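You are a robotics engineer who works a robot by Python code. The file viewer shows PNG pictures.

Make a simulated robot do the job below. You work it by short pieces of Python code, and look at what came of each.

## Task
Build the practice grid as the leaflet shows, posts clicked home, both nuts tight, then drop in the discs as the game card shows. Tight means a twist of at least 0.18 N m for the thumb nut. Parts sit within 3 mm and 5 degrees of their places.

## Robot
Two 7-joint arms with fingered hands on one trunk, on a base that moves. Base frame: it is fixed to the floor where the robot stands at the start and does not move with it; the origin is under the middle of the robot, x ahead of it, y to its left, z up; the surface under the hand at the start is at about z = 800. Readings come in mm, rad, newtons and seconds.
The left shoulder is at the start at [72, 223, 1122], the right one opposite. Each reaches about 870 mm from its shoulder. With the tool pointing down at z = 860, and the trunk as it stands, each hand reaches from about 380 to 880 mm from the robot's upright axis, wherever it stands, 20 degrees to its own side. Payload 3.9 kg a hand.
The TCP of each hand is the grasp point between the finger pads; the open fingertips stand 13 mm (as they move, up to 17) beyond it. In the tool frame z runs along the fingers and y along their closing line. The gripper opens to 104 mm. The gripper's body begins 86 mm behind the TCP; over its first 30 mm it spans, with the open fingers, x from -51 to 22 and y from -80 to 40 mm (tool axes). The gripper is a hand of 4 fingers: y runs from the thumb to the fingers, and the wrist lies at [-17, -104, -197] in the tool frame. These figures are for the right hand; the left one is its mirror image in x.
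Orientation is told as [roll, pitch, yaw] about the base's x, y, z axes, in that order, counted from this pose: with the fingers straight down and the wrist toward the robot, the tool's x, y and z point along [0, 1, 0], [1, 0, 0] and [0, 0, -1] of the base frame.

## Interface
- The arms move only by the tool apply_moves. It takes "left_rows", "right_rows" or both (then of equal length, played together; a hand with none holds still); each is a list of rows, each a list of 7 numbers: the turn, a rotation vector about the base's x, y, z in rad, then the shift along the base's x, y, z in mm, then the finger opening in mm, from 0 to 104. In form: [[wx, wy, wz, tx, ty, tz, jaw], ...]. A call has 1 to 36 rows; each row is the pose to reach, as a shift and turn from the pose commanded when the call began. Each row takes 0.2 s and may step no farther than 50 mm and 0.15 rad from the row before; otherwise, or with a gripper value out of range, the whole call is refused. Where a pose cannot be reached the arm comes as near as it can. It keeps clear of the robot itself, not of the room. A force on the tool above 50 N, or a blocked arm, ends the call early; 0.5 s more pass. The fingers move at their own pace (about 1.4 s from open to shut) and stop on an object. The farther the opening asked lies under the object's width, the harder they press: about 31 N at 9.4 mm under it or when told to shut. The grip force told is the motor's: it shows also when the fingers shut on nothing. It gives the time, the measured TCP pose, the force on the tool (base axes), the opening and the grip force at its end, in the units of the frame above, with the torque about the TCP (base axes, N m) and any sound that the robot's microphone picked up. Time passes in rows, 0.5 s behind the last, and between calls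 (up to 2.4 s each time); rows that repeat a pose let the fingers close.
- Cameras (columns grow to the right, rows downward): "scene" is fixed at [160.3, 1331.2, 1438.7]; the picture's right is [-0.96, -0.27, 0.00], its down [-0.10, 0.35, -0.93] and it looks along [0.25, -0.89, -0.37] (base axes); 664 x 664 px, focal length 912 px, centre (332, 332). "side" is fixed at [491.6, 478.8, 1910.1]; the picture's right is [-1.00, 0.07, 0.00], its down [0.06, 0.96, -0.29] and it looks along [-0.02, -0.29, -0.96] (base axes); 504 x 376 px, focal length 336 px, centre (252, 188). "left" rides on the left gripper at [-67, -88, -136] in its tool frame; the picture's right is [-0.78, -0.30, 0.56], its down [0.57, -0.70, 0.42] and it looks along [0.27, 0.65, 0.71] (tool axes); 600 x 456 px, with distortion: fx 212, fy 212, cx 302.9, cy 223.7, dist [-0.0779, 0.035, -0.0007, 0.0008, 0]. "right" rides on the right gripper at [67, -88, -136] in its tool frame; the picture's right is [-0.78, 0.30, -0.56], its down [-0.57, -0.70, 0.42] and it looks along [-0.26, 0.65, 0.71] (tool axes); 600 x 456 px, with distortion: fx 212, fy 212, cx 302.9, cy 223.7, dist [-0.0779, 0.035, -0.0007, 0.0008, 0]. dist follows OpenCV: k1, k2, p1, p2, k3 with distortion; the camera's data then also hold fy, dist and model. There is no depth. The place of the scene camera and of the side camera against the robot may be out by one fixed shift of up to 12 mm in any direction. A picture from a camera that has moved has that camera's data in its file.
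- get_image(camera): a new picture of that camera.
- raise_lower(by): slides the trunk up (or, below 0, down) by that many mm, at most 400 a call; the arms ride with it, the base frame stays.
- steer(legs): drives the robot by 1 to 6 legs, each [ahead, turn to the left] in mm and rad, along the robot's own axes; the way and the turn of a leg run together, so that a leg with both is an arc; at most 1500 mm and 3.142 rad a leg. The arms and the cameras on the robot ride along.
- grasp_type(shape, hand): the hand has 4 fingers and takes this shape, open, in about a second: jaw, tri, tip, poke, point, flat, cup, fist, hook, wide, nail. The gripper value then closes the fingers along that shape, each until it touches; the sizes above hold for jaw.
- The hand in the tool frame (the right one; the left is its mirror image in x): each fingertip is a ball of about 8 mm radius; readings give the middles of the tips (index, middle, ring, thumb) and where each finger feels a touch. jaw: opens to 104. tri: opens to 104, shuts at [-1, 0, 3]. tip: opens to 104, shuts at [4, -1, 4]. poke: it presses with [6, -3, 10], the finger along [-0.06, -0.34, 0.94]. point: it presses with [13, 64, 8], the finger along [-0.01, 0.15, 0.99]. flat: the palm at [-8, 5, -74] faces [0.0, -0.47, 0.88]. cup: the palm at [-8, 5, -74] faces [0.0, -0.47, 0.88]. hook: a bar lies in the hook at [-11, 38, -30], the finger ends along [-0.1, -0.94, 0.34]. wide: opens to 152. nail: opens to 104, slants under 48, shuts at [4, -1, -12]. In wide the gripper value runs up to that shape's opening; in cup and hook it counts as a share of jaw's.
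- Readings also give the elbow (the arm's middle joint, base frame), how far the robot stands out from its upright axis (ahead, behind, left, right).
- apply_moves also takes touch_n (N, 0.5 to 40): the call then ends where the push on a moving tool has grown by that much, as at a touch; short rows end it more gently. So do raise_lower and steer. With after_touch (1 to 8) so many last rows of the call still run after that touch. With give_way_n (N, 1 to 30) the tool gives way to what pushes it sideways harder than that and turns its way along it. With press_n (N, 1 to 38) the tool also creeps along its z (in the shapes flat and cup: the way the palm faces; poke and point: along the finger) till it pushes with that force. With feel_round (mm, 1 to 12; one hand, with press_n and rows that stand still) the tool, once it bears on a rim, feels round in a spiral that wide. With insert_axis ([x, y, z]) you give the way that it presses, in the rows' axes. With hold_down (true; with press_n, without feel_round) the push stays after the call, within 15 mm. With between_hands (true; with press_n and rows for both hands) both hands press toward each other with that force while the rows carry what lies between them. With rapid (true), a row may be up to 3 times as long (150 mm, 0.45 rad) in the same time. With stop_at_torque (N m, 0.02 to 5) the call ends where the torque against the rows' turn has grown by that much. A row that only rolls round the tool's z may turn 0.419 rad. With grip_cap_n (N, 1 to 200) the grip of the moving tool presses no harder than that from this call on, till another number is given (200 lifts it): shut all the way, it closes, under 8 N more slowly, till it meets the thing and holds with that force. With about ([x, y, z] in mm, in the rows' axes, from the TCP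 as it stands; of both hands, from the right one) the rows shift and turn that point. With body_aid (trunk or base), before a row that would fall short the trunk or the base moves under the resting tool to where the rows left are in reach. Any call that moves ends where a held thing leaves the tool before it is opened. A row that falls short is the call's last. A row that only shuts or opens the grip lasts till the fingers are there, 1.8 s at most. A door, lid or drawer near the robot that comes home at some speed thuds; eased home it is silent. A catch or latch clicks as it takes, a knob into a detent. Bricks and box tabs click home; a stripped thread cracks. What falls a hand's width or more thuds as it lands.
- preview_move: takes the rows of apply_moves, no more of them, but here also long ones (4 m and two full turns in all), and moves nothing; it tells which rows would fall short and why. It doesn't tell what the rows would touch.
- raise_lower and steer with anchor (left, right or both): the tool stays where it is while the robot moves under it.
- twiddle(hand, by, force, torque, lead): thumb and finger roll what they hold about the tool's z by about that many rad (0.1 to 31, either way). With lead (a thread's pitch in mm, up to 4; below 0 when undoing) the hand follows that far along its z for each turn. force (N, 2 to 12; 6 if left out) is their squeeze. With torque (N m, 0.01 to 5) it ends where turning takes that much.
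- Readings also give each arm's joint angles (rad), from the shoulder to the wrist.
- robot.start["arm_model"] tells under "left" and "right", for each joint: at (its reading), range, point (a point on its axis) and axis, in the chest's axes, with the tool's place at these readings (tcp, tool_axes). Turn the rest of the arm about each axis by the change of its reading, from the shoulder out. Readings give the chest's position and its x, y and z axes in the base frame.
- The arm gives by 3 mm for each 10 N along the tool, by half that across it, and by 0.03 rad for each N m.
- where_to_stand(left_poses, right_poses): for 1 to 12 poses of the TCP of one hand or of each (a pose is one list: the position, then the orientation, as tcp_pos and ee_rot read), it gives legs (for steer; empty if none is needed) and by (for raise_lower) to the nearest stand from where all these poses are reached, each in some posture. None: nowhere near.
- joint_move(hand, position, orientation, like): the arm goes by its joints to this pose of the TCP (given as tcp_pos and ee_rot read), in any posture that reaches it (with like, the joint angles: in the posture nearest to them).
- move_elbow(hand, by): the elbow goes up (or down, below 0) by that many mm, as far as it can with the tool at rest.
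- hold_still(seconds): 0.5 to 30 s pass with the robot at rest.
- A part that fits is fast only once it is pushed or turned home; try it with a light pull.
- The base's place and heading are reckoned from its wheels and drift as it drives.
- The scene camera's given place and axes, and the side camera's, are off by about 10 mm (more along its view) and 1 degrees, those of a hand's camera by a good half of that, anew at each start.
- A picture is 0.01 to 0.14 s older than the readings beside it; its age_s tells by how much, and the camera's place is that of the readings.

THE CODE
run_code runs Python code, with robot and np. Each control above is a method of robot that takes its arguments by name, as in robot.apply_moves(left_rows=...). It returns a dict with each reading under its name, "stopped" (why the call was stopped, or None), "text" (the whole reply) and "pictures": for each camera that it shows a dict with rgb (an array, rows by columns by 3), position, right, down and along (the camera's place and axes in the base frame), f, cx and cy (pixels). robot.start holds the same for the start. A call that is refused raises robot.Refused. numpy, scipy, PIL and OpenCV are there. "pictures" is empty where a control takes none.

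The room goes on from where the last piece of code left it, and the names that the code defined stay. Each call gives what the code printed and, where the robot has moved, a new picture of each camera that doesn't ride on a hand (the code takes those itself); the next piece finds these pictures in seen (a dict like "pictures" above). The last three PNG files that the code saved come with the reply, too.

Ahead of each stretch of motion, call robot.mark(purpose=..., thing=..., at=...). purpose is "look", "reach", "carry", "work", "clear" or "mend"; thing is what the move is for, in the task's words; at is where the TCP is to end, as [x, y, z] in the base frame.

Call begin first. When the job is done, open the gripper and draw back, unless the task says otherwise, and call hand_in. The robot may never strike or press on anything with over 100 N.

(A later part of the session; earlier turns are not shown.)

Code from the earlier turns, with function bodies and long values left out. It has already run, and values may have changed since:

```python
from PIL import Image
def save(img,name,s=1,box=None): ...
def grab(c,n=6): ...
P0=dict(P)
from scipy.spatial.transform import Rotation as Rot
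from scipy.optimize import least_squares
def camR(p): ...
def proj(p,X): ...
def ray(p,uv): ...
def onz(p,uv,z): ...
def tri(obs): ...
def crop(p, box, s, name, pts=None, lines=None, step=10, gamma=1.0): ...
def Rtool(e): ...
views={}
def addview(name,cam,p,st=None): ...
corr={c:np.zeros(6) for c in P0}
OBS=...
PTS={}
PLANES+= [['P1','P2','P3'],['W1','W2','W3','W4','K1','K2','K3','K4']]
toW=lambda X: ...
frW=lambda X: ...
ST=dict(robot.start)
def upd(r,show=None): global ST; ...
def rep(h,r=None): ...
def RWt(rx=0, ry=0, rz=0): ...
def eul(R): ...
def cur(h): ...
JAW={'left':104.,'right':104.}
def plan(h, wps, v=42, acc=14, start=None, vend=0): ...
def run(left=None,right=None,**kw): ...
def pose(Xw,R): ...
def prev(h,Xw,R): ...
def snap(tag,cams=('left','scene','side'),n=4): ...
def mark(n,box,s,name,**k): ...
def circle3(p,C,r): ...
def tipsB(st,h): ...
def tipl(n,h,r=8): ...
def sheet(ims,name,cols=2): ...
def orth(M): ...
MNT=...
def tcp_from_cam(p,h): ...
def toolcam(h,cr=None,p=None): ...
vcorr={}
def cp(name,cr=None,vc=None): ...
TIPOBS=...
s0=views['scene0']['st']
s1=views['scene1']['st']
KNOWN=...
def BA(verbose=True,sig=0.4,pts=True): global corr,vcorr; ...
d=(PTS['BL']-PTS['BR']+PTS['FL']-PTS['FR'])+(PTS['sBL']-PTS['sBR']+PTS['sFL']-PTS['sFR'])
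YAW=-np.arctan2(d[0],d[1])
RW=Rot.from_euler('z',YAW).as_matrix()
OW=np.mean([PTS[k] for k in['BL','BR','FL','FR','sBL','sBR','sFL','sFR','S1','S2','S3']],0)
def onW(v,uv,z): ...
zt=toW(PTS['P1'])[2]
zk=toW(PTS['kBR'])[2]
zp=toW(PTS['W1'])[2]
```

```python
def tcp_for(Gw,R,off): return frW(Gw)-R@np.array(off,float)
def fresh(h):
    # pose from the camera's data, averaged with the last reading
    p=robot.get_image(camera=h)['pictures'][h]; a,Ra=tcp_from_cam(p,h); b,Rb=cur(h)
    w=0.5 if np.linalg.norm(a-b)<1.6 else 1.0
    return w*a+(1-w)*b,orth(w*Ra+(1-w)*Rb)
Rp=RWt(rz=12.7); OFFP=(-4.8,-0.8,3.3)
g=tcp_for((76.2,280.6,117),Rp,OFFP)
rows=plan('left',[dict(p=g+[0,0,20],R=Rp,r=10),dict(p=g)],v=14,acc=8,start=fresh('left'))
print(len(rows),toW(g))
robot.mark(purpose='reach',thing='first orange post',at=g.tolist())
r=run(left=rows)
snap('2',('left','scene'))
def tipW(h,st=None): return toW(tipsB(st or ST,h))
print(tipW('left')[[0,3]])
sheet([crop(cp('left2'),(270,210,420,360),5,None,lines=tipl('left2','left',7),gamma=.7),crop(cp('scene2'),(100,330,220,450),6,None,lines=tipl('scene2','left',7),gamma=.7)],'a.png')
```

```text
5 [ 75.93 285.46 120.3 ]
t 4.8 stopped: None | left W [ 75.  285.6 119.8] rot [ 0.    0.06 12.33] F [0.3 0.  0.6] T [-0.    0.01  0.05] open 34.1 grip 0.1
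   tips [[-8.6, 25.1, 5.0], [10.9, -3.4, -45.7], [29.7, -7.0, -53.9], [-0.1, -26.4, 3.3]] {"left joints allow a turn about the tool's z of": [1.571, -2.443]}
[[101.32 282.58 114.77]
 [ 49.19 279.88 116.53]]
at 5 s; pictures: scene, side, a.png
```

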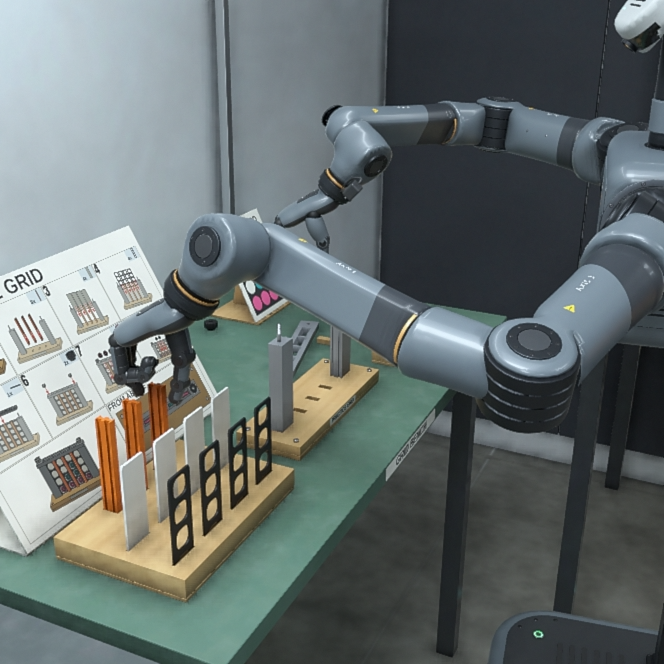

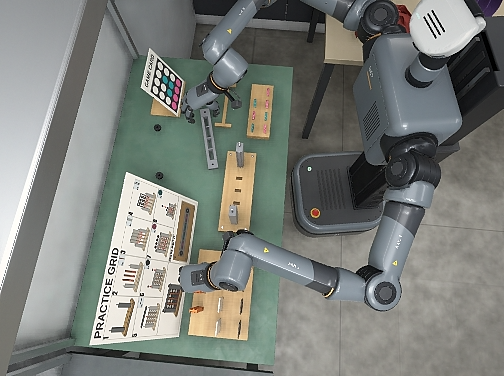

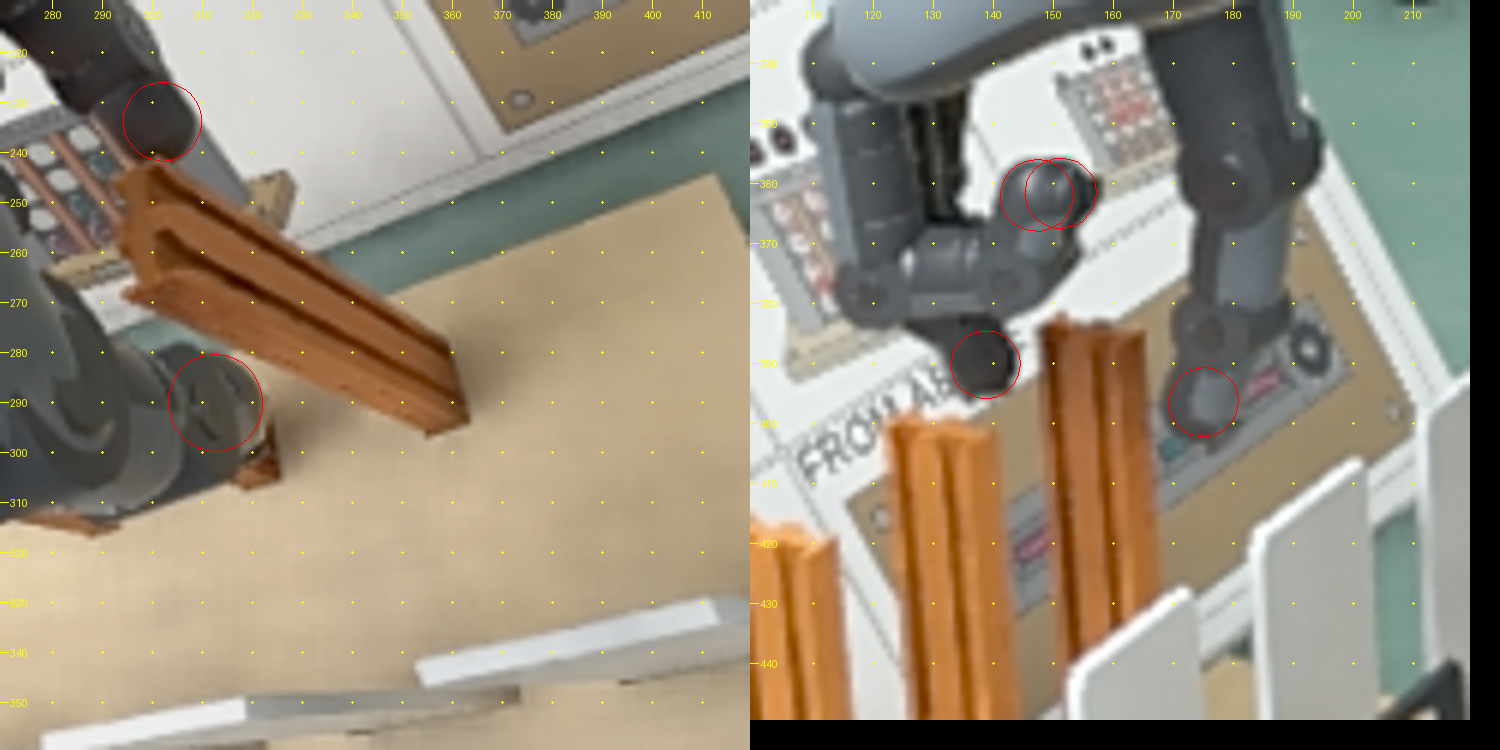

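```python
def rowW(d=(0,0,0),w=(0,0,0),jaw=None,h='left'):
    return [*map(float,RW@np.radians(np.array(w,float))),*map(float,RW@np.array(d,float)),float(JAW[h] if jaw is None else jaw)]
r=run(left=[rowW((0.6,-0.3,0),jaw=28),rowW((0.6,-0.3,0),jaw=6)])
print(r['text'])
snap('3',('left','scene'))
print(tipW('left')[[0,3]])
sheet([crop(cp('left3'),(270,210,420,360),5,None,lines=tipl('left3','left',7),gamma=.7),crop(cp('scene3'),(100,330,220,450),6,None,lines=tipl('scene3','left',7),gamma=.7)],'a.png')
```

```text
t 6.5 stopped: None | left W [ 76.7 285.  120.4] rot [ 0.    0.17 12.56] F [ 0.7 -1.1  0.1] T [ 0.03 -0.05  0.15] open 17.3 grip 31.0
   tips [[-8.2, 15.1, 2.7], [11.3, -3.4, -52.2], [30.6, -6.4, -60.6], [3.2, -12.3, 2.1]] {'left_touch': [[-7.2, 10.8, 3.6], None, None, [0.6, -8.1, 2.1]], "left joints allow a turn about the tool's z of": [1.571, -2.443]}
t: 6.5
left_tcp_pos: [635.7, 412.4, 941.7]
left_ee_rot: [0.0, 0.003, 0.055]
left_force: [0.5, -1.2, 0.1]
left_torque: [0.02, -0.05, 0.15]
left_opening: 17.3
left_gripper_force: 31.0
left_shape: tip
left_fingertips: [[-8.2, 15.1, 2.7], [11.3, -3.4, -52.2], [30.6, -6.4, -60.6], [3.2, -12.3, 2.1]]
left_touch: [[-7.2, 10.8, 3.6], -, -, [0.6, -8.1, 2.1]]
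left_joint angles: [0.511, 1.229, -0.326, 1.738, 1.031, -1.215, 0.506]
left_elbow: [193.0, 478.9, 1055.5]
right_tcp_pos: [603.6, -72.2, 949.6]
right_ee_rot: [-0.002, -0.004, 0.103]
right_force: [0.3, 0.1, -0.8]
right_torque: [-0.01, -0.01, -0.02]
right_opening: 57.3
right_gripper_force: 0.1
right_shape: jaw
right_fingertips: [[9.7, 35.8, 4.6], [-11.0, 36.2, 3.7], [-33.7, 35.8, -0.8], [0.1, -36.6, 2.5]]
right_joint angles: [1.363, 1.019, -1.141, 1.691, -2.025, 1.215, -2.217]
right_elbow: [322.7, -391.1, 1153.3]
left joints allow a turn about the tool's z of: [1.571, -2.443]
trunk travel left (down, up): [-575.0, 365.0]
robot x, y, heading: [-0.2, 1.0, -0.001]
stands out: [681.0, 235.0, 554.0, 459.0]
chest position: [0.8, -1.2, 1120.5]
chest axes: [[1.0, -0.0002, -0.0002], [0.0002, 1.0, 0.0], [0.0002, 0.0, 1.0]]
[[ 93.21 280.27 117.65]
 [ 63.98 285.44 118.34]]
at 6 s; pictures: scene, side, a.png
```

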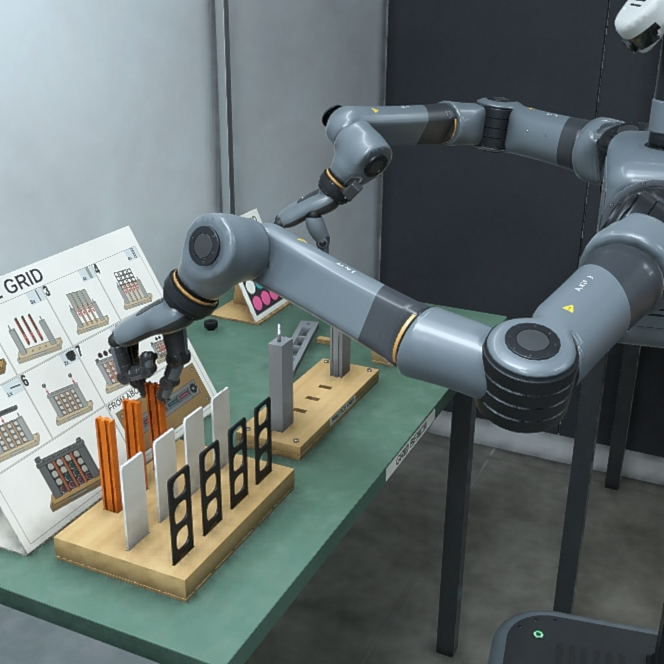

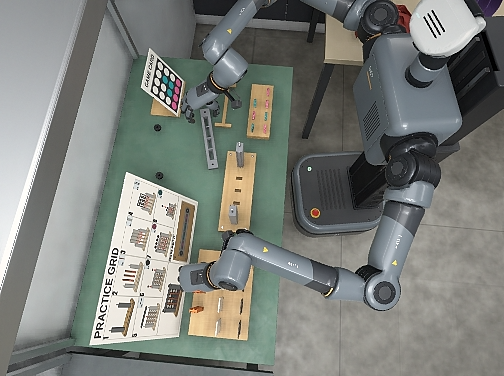

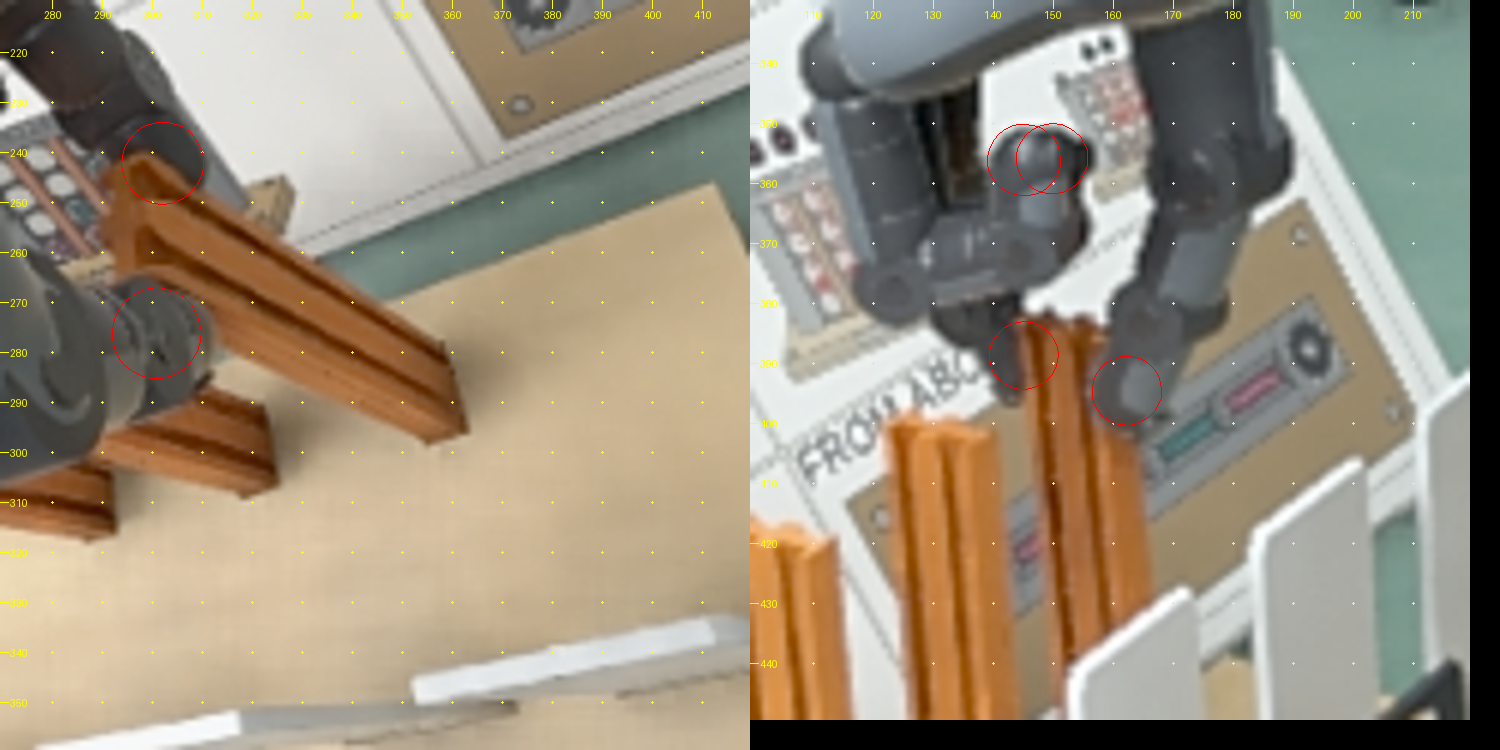

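```python
robot.mark(purpose='carry',thing='first orange post',at=frW((0,48.6,124)).tolist())
r=run(left=[rowW((-0.4,0,2)),rowW((-0.9,0,7)),rowW((-1.2,0,12))],grip_cap_n=15)
snap('4',('left','scene'))
print(tipW('left')[[0,3]])
sheet([crop(cp('left4'),(270,210,420,360),5,None,lines=tipl('left4','left',7),gamma=.7),crop(cp('scene4'),(100,330,220,450),6,None,lines=tipl('scene4','left',7),gamma=.7)],'a.png')
```

```text
t 7.6 stopped: None | left W [ 76.2 285.7 132.1] rot [-0.    0.17 12.33] F [-0.4 -0.6 -0.1] T [ 0.01 -0.03  0.01] open 18.1 grip 15.6
   tips [[-7.2, 15.6, 3.8], [11.2, -1.9, -56.5], [29.8, -3.9, -65.2], [1.3, -13.9, 2.0]] {'left_touch': [[-7.2, 10.7, 3.0], None, None, [-0.4, -9.0, 2.0]], "left joints allow a turn about the tool's z of": [1.571, -2.443]}
[[ 92.93 282.01 128.25]
 [ 62.3  284.02 130.14]]
at 8 s; pictures: scene, side, a.png
```

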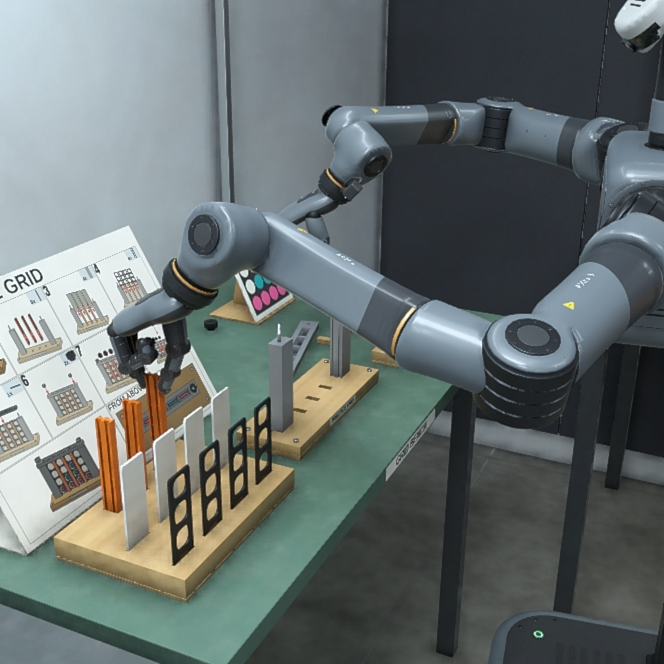

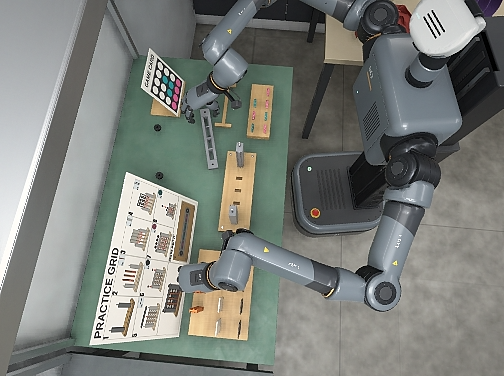

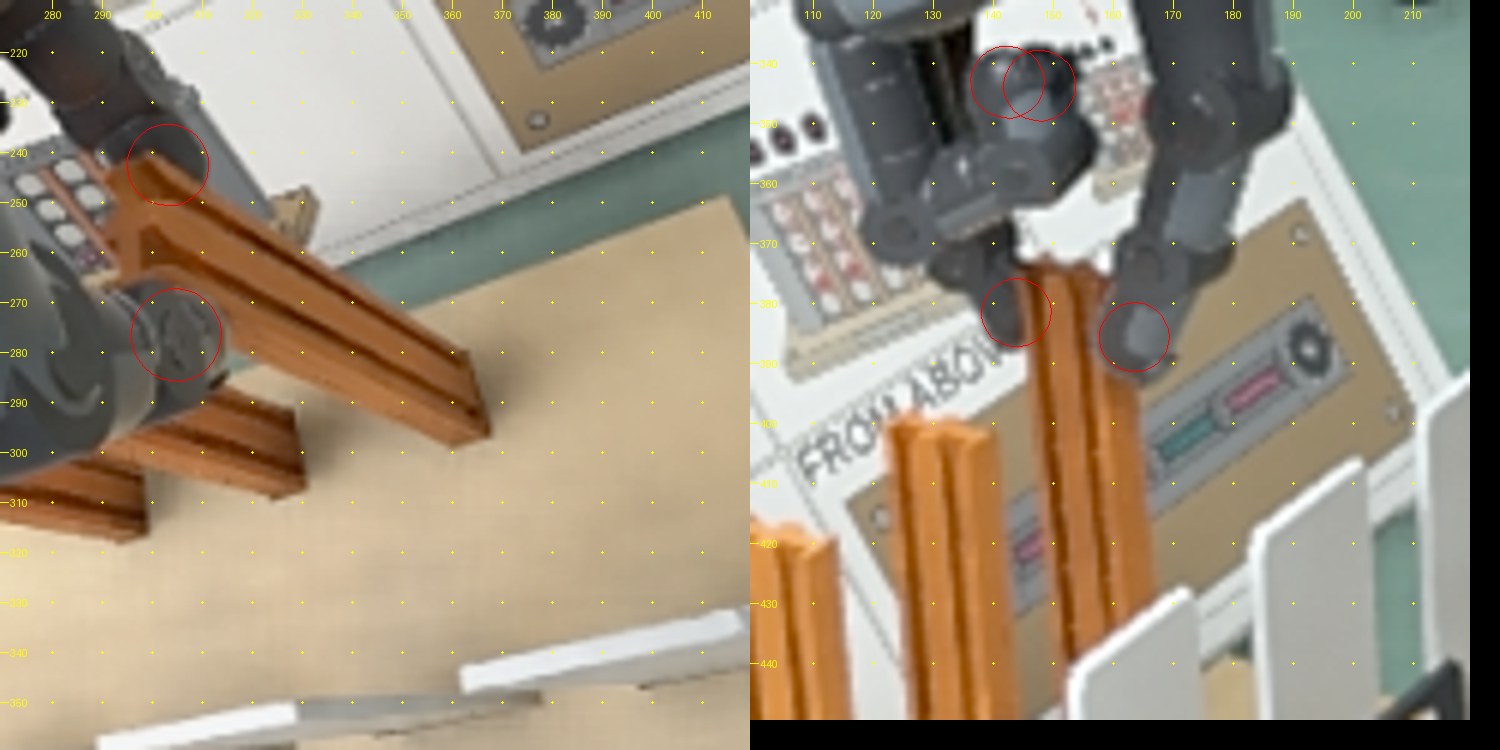

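```python
p0,R_=fresh('left'); w0=toW(p0)
rows=plan('left',[dict(p=frW(w0+[0,0,38]),r=14,v=16),dict(p=frW((64,75,166)),r=45),dict(p=frW((0,49,147)))],v=34,acc=9,start=(p0,R_))
print(len(rows)); print((np.array(rows)[:,3:6]@RW+w0).round(0).tolist())
r=run(left=rows)
snap('5',('left','scene','side'))
sheet([crop(cp('left5'),(270,210,420,360),5,None,gamma=.8),crop(cp('scene5'),(250,280,370,430),5,None,gamma=.8)],'a.png')
crop(cp('left5'),(0,0,600,456),2,'b.png',step=50)
```

```text
14
[[76.0, 286.0, 140.0], [76.0, 286.0, 155.0], [75.0, 280.0, 169.0], [74.0, 258.0, 170.0], [72.0, 228.0, 169.0], [71.0, 194.0, 169.0], [69.0, 161.0, 168.0], [67.0, 128.0, 167.0], [62.0, 96.0, 165.0], [46.0, 72.0, 161.0], [28.0, 60.0, 155.0], [13.0, 54.0, 151.0], [4.0, 51.0, 148.0], [-0.0, 49.0, 147.0]]
t 10.9 stopped: None | left W [  0.6  47.4 148. ] rot [-0.    0.17 12.33] F [ 0.1  0.6 -0.4] T [-0.03  0.01  0.  ] open 18.3 grip 14.5
   tips [[-8.2, 16.2, 3.2], [11.2, -1.9, -56.5], [29.8, -3.9, -65.2], [-1.2, -15.6, 2.3]] {'left_touch': [[-6.5, 11.3, 2.8], None, None, [-2.6, -9.9, 1.8]], "left joints allow a turn about the tool's z of": [4.014, -1.745]}
at 11 s; pictures: scene, side, a.png, b.png
```

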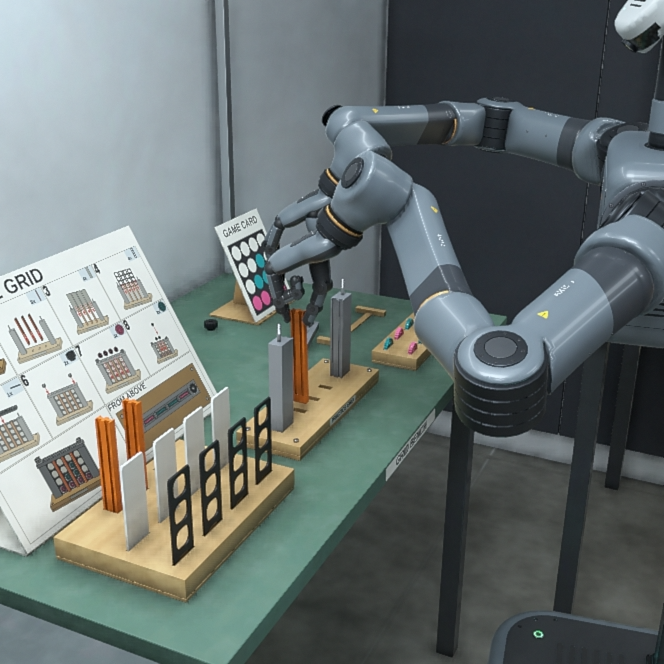

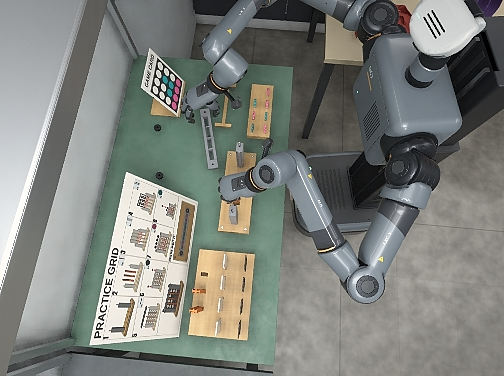

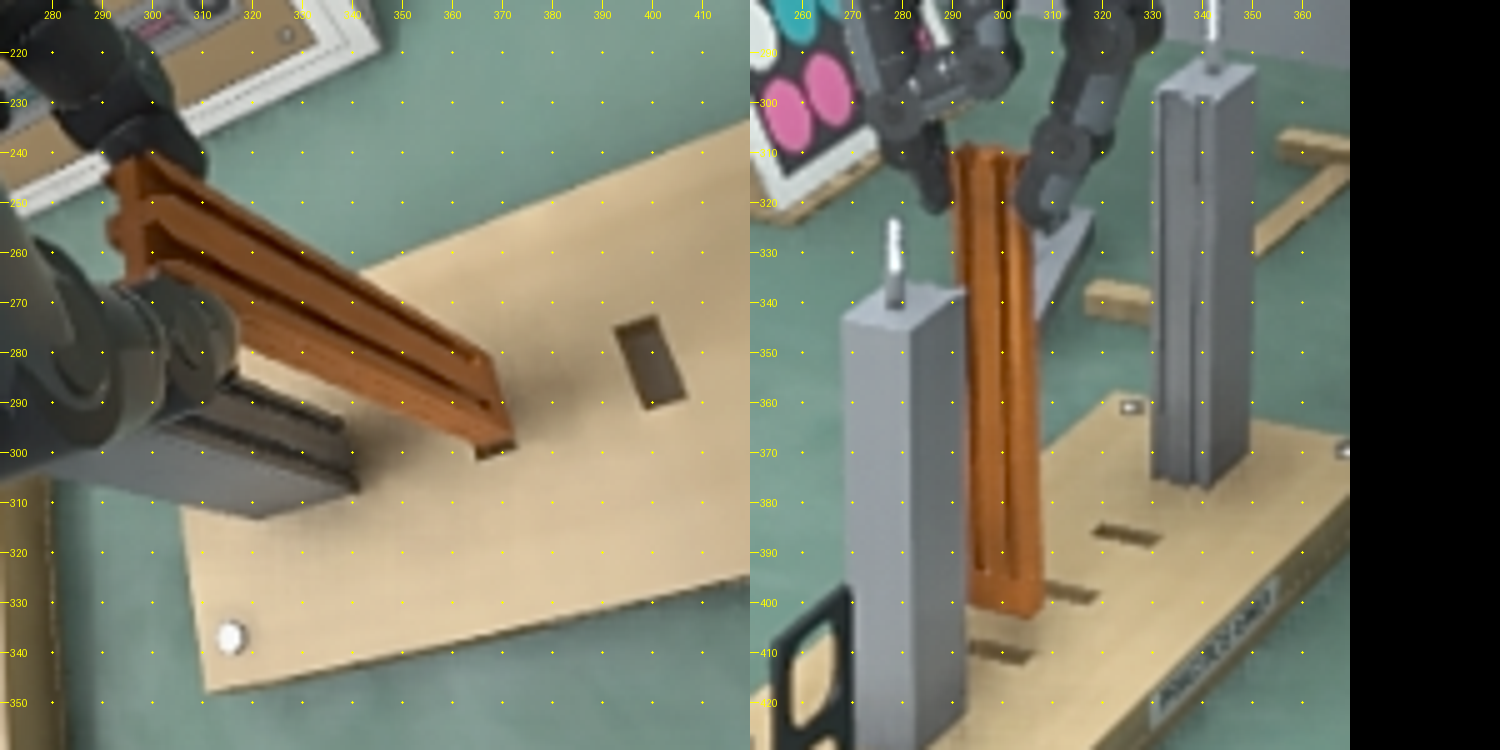

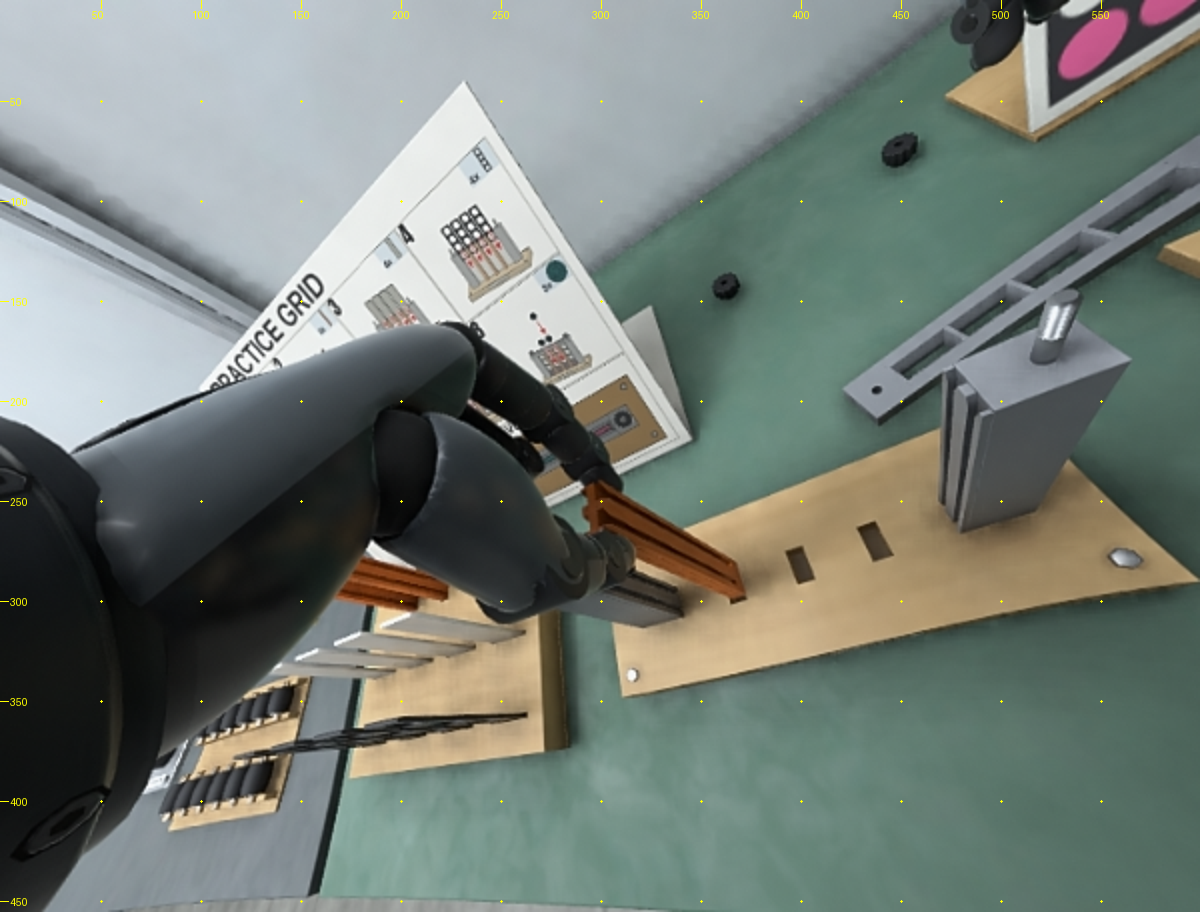

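```python
from scipy.ndimage import map_coordinates, gaussian_filter, gaussian_filter1d, spline_filter
_sp={}
def spl(v):
    if v not in _sp: _sp[v]=[spline_filter(views[v]['p']['rgb'][:,:,k].astype(float),order=3,mode='nearest') for k in range(3)]
    return _sp[v]
def edge_meas(v,q,nrm,rad,minc=4):
    S=spl(v); s=np.arange(-rad-1,rad+1.01,0.2); tg=np.c_[-nrm[:,1],nrm[:,0]]
    pr=0
    for a in(-1,0,1):
        xy=q[:,None,:]+s[None,:,None]*nrm[:,None,:]+a*0.8*tg[:,None,:]
        pr=pr+np.stack([map_coordinates(c,[xy[...,1],xy[...,0]],order=3,prefilter=False,mode='nearest') for c in S],-1)/3
    g=np.linalg.norm(gaussian_filter1d(pr,2.0,axis=1,order=1,mode='nearest'),axis=-1)/0.2
    off=np.full(len(q),np.nan)
    for i in range(len(q)):
        k=np.where((g[i,1:-1]>g[i,:-2])&(g[i,1:-1]>=g[i,2:])&(np.abs(s[1:-1])<=rad)&(g[i,1:-1]>minc))[0]+1
        if len(k)==0: continue
        j=k[np.argmax(g[i,k]*np.exp(-0.5*(s[k]/(0.7*rad))**2))]
        a,b,c=g[i,j-1:j+2]; off[i]=s[j]+0.2*0.5*(a-c)/(a-2*b+c)
    return off
def efit(model,x0,prior=None,rads=(3,2,1.5,1.2,1.2),step=2.0,sig=0.3,verbose=True):
    # model(x) -> (dict view->camera, list of (view,A,B) in the work frame)
    x=np.array(x0,float)
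    for rad in rads:
        C,E=model(x); M=[]
        for k,(v,A,B) in enumerate(E):
            A,B=frW(A),frW(B); ab=proj(C[v],[A,B]); n=int(np.clip(np.linalg.norm(ab[0]-ab[1])/step,2,40)); t=(np.arange(n)+0.5)/n
            X=A+t[:,None]*(B-A); q=proj(C[v],X); q2=proj(C[v],X+(B-A)*1e-3); tg=q2-q; tg/=np.linalg.norm(tg,axis=1)[:,None]; nr=np.c_[tg[:,1],-tg[:,0]]
            H,Wd=views[v]['p']['rgb'].shape[:2]; ok=(q[:,0]>3)&(q[:,0]<Wd-4)&(q[:,1]>3)&(q[:,1]<H-4)&((X-C[v]['position'])@C[v]['along']>20)
            if not ok.any(): continue
            off=edge_meas(v,q[ok],nr[ok],rad); g=~np.isnan(off)
            if g.any(): M.append((k,t[ok][g],(q[ok]+off[:,None]*nr[ok])[g],nr[ok][g]))
        def res(x,det=False):
            C,E=model(x); r=[]
            for k,t,m,nr in M:
                v,A,B=E[k]; A,B=frW(A),frW(B); r.append(((proj(C[v],A+t[:,None]*(B-A))-m)*nr).sum(1))
            if det: return r
            r=np.concatenate(r)/sig
            return np.r_[r,prior(x)] if prior else r
        s=least_squares(res,x,loss='cauchy',f_scale=1.5,x_scale='jac'); x=s.x
    d=res(x,True)
    if verbose:
        print('edge medians',[(M[i][0],round(float(np.median(a)),2)) for i,a in enumerate(d)],'mad',np.median(np.abs(np.concatenate(d))).round(2))
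    return x
def show(model,x,v,box,s,gamma=.8,extra=None,step=10):
    C,E=model(x); L=[proj(C[v],frW(np.linspace(A,B,12))) for vv,A,B in E if vv==v]
    if extra: L+=[proj(C[v],frW(np.array(e))) for e in extra]
    return crop(C[v],box,s,None,lines=L,gamma=gamma,step=step)
def rect(u0,u1,v0,v1,z,sh=0.8):
    return [((u0,v0+sh,z),(u0,v1-sh,z)),((u1,v0+sh,z),(u1,v1-sh,z)),((u0+sh,v0,z),(u1-sh,v0,z)),((u0+sh,v1,z),(u1-sh,v1,z))]
def socket(v,c=None): return rect(-10.7,10.7,v-5.4,v+5.4,0,1.5)
# overlay first
def boxE(T,R,hu,hv,L):
    c=lambda a,b,z:T+R@np.array([a*hu,b*hv,z])
    E=[]
    for a,b in[(-1,-1),(-1,1),(1,1),(1,-1)]: E.append((c(a,b,0),c(a,b,L)))
    cs=[(-1,-1),(-1,1),(1,1),(1,-1),(-1,-1)]
    for i in range(4):
        E.append((c(*cs[i],0),c(*cs[i+1],0))); E.append((c(*cs[i],L),c(*cs[i+1],L)))
    return E
ST_E=socket(43.75)+socket(0)+socket(-43.75)+rect(-50.4,50.4,-141,141,0,0)+boxE(np.array([0,99,0]),np.eye(3),10.2,16,132.2)+boxE(np.array([0,-99,0]),np.eye(3),10.2,16,132.2)
def overlay(v,E,box,s,gamma=.8,step=10):
    p=cp(v); return crop(p,box,s,None,lines=[proj(p,frW(np.linspace(A,B,12))) for A,B in E],gamma=gamma,step=step)
overlay('left5',ST_E,(300,130,600,360),5).save('a.png')
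crop(cp('left5'),(345,268,385,308),24,'b.png',step=5); crop(cp('scene5'),(283,380,323,420),24,'c.png',step=5)
```

```text
at 11 s; pictures: a.png, b.png, c.png
```

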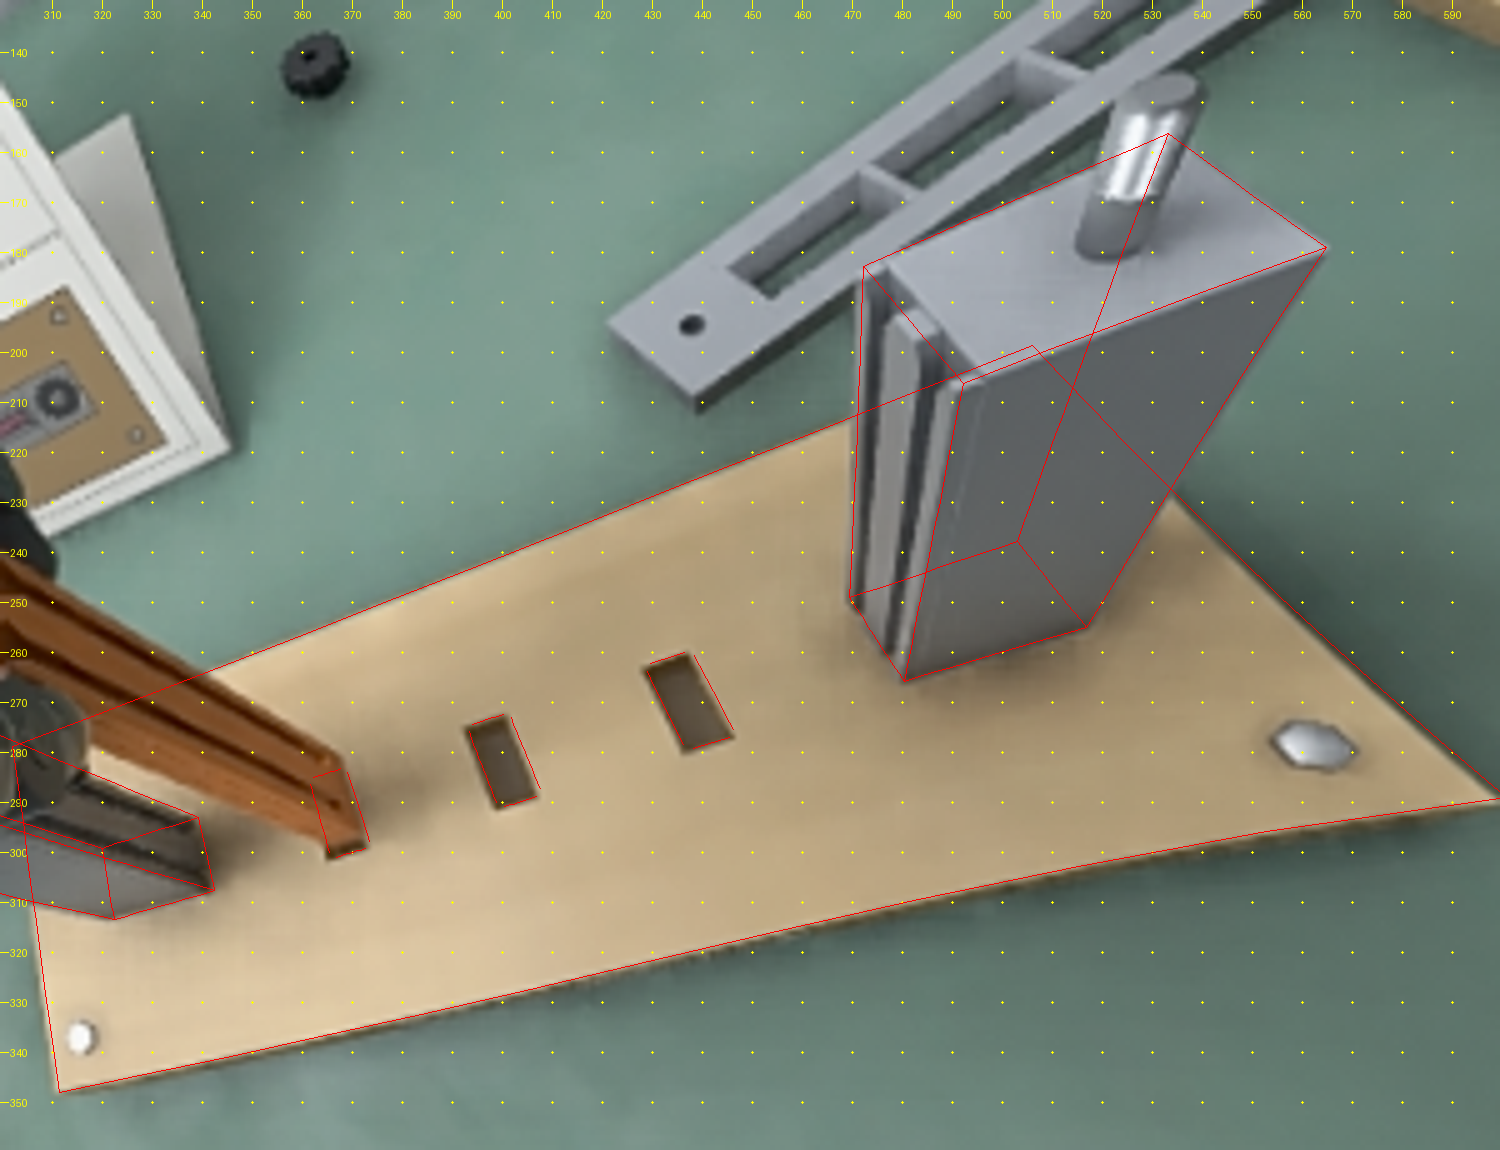

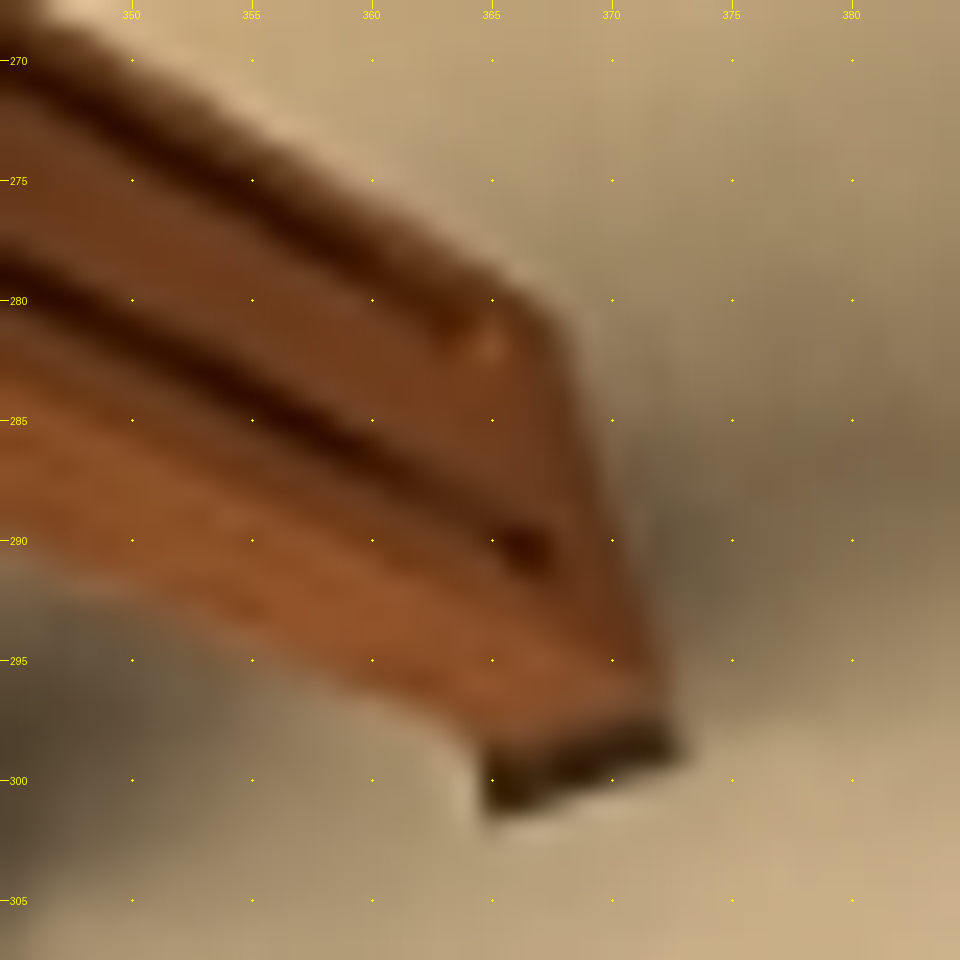

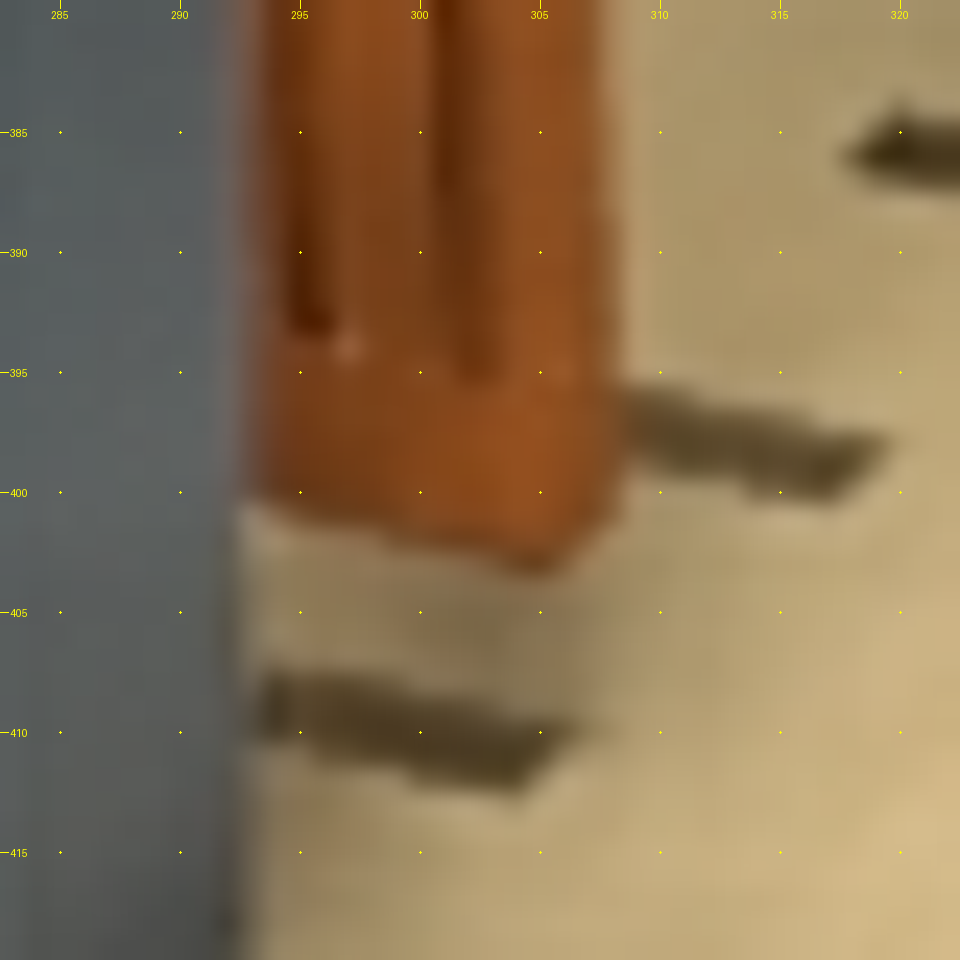

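```python
I3=np.eye(3)
def hidden(Cw,X,boxes,sh=0.25):
    hid=np.zeros(len(X),bool)
    for T,R,hu,hv,L in boxes:
        o=(Cw-T)@R; d=(X-Cw)@R; d=np.where(np.abs(d)<1e-9,1e-9,d); lo=np.array([-hu+sh,-hv+sh,sh]); hi=np.array([hu-sh,hv-sh,L-sh])
        t1=(lo-o)/d; t2=(hi-o)/d; tn=np.minimum(t1,t2).max(1); tf=np.maximum(t1,t2).min(1)
        hid|=(tn<tf)&(tn<1)&(tf>0)
    return hid
from matplotlib.path import Path as MPath
HM={'left':MPath([(0,200),(100,205),(220,155),(245,160),(300,200),(314,240),(318,262),(324,285),(310,303),(255,322),(180,290),(80,400),(50,456),(0,456)]),
    'right':MPath([(600,225),(520,225),(380,168),(340,185),(288,225),(300,260),(262,310),(270,340),(350,345),(420,310),(520,420),(540,456),(600,456)])}
def efit(model,x0,prior=None,rads=(3,2,1.5,1.2,1.2),step=2.0,sig=0.3,verbose=True,mask=None,minc=4):
    x=np.array(x0,float)
    for rad in rads:
        C,E,BX=model(x); M=[]
        for k,(v,A,B) in enumerate(E):
            Aw,Bw=np.array(A,float),np.array(B,float); A,B=frW(A),frW(B); ab=proj(C[v],[A,B]); n=int(np.clip(np.linalg.norm(ab[0]-ab[1])/step,2,40)); t=(np.arange(n)+0.5)/n
            X=A+t[:,None]*(B-A); q=proj(C[v],X); q2=proj(C[v],X+(B-A)*1e-3); tg=q2-q; tg/=np.linalg.norm(tg,axis=1)[:,None]; nr=np.c_[tg[:,1],-tg[:,0]]
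            H,Wd=views[v]['p']['rgb'].shape[:2]; ok=(q[:,0]>3)&(q[:,0]<Wd-4)&(q[:,1]>3)&(q[:,1]<H-4)&((X-C[v]['position'])@C[v]['along']>20)
            cam=views[v]['cam']
            if cam in HM: ok&=~HM[cam].contains_points(q)&(np.abs(q[:,0]-303)<243)&(np.abs(q[:,1]-224)<190)
            ok&=~hidden(toW(C[v]['position']),Aw+t[:,None]*(Bw-Aw),BX)
            if mask: ok&=mask(v,q)
            if not ok.any(): continue
            off=edge_meas(v,q[ok],nr[ok],rad,minc); g=~np.isnan(off)
            if g.any(): M.append((k,t[ok][g],(q[ok]+off[:,None]*nr[ok])[g],nr[ok][g]))
        vs=sorted({E[m[0]][0] for m in M}); G={}
        for v in vs:
            mm=[m for m in M if E[m[0]][0]==v]
            G[v]=(np.concatenate([[m[0]]*len(m[1]) for m in mm]),np.concatenate([m[1] for m in mm]),np.concatenate([m[2] for m in mm]),np.concatenate([m[3] for m in mm]))
        def res(x,det=False):
            C,E,_=model(x); AA=frW(np.array([e[1] for e in E],float)); BB=frW(np.array([e[2] for e in E],float)); r={}
            for v,(k,t,m,nr) in G.items(): r[v]=((proj(C[v],AA[k]+t[:,None]*(BB[k]-AA[k]))-m)*nr).sum(1)
            if det: return r
            r=np.concatenate(list(r.values()))/sig
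            r=np.sign(r)*np.sqrt(2.25*np.log1p(r*r/2.25))
            return np.r_[r,prior(x)] if prior else r
        s=least_squares(res,x,x_scale='jac',max_nfev=30); x=s.x
    d=res(x,True); efit.last=(G,d); efit.sd=np.sqrt(np.diag(np.linalg.pinv(s.jac.T@s.jac)))
    if verbose:
        for v in d: print(v,'n',len(d[v]),'mad',np.median(np.abs(d[v])).round(2),{int(k):round(float(np.median(d[v][G[v][0]==k])),1) for k in np.unique(G[v][0]) if abs(np.median(d[v][G[v][0]==k]))>0.35})
    return x
def show(model,x,v,box,s,gamma=.8,step=10,dots=True):
    C,E,BX=model(x); L=[]
    for vv,A,B in E:
        if vv!=v: continue
        X=np.linspace(A,B,40); h=hidden(toW(C[v]['position']),X,BX); q=proj(C[v],frW(X))
        L+=[q[i:i+2] for i in range(0,39) if not(h[i] or h[i+1]) and i%4<2]
    return crop(C[v],box,s,None,lines=L,gamma=gamma,step=step)
DIM=np.array([50.4,141,43.75,10.7,5.4,10.2,83,115,132.2])
def static(D=None,socks=(1,0,-1)):
    a,b,p,su,sv,hu,vi,vo,H=DIM if D is None else D
    BX=[(np.array([0,0,-20.]),I3,a,b,20)]+[(np.array([0,s*(vi+vo)/2,0]),I3,hu,(vo-vi)/2,H) for s in(1,-1)]
    E=rect(-a,a,-b,b,0,2)
    for s in socks: E+=rect(-su,su,s*p-sv,s*p+sv,0,2)
    for s in(1,-1):
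        for u in(-hu,hu): E+=[((u,s*vo,3),(u,s*vo,H-3)),((u,s*vi,3),(u,s*vi,H-8)),((u,s*(vi+4),H),(u,s*(vo-2),H)),((u,s*(vi+2),0),(u,s*(vo-2),0))]
        E+=[((-hu+2,s*vo,H),(hu-2,s*vo,H)),((-hu+2,s*vo,0),(hu-2,s*vo,0))]
    return E,BX
VS=['left0','left5','right0','right1','scene0']
def mstat(x):
    vc={v:x[9+6*i:15+6*i] for i,v in enumerate(VS)}; E,BX=static(x[:9])
    return {v:cp(v,None,vc) for v in VS},[(v,A,B) for v in VS for A,B in E],BX
def mk(v,q):
    if v=='scene0': return ~((q[:,0]<273)&(q[:,1]>392))
    if v=='left5': return ~((q[:,0]<378)&(q[:,0]>335)&(q[:,1]<305))
    return np.ones(len(q),bool)
x0=np.r_[DIM,np.zeros(6*len(VS))]; sg=np.tile([.0015]*3+[.5]*3,len(VS))
xs=efit(mstat,x0,prior=lambda x:np.r_[(x[:9]-x0[:9])/1,x[9:]/sg],rads=(2,1.5,1.2),mask=mk)
print(xs[:9]); print(xs[9:].reshape(-1,6)*[1000,1000,1000,1,1,1])
```

```text
Traceback (most recent call last):
  File "code21", line 10, in <module>
    from matplotlib.path import Path as MPath
ModuleNotFoundError: No module named 'matplotlib'
at 11 s; pictures: none, as the robot has not moved
```

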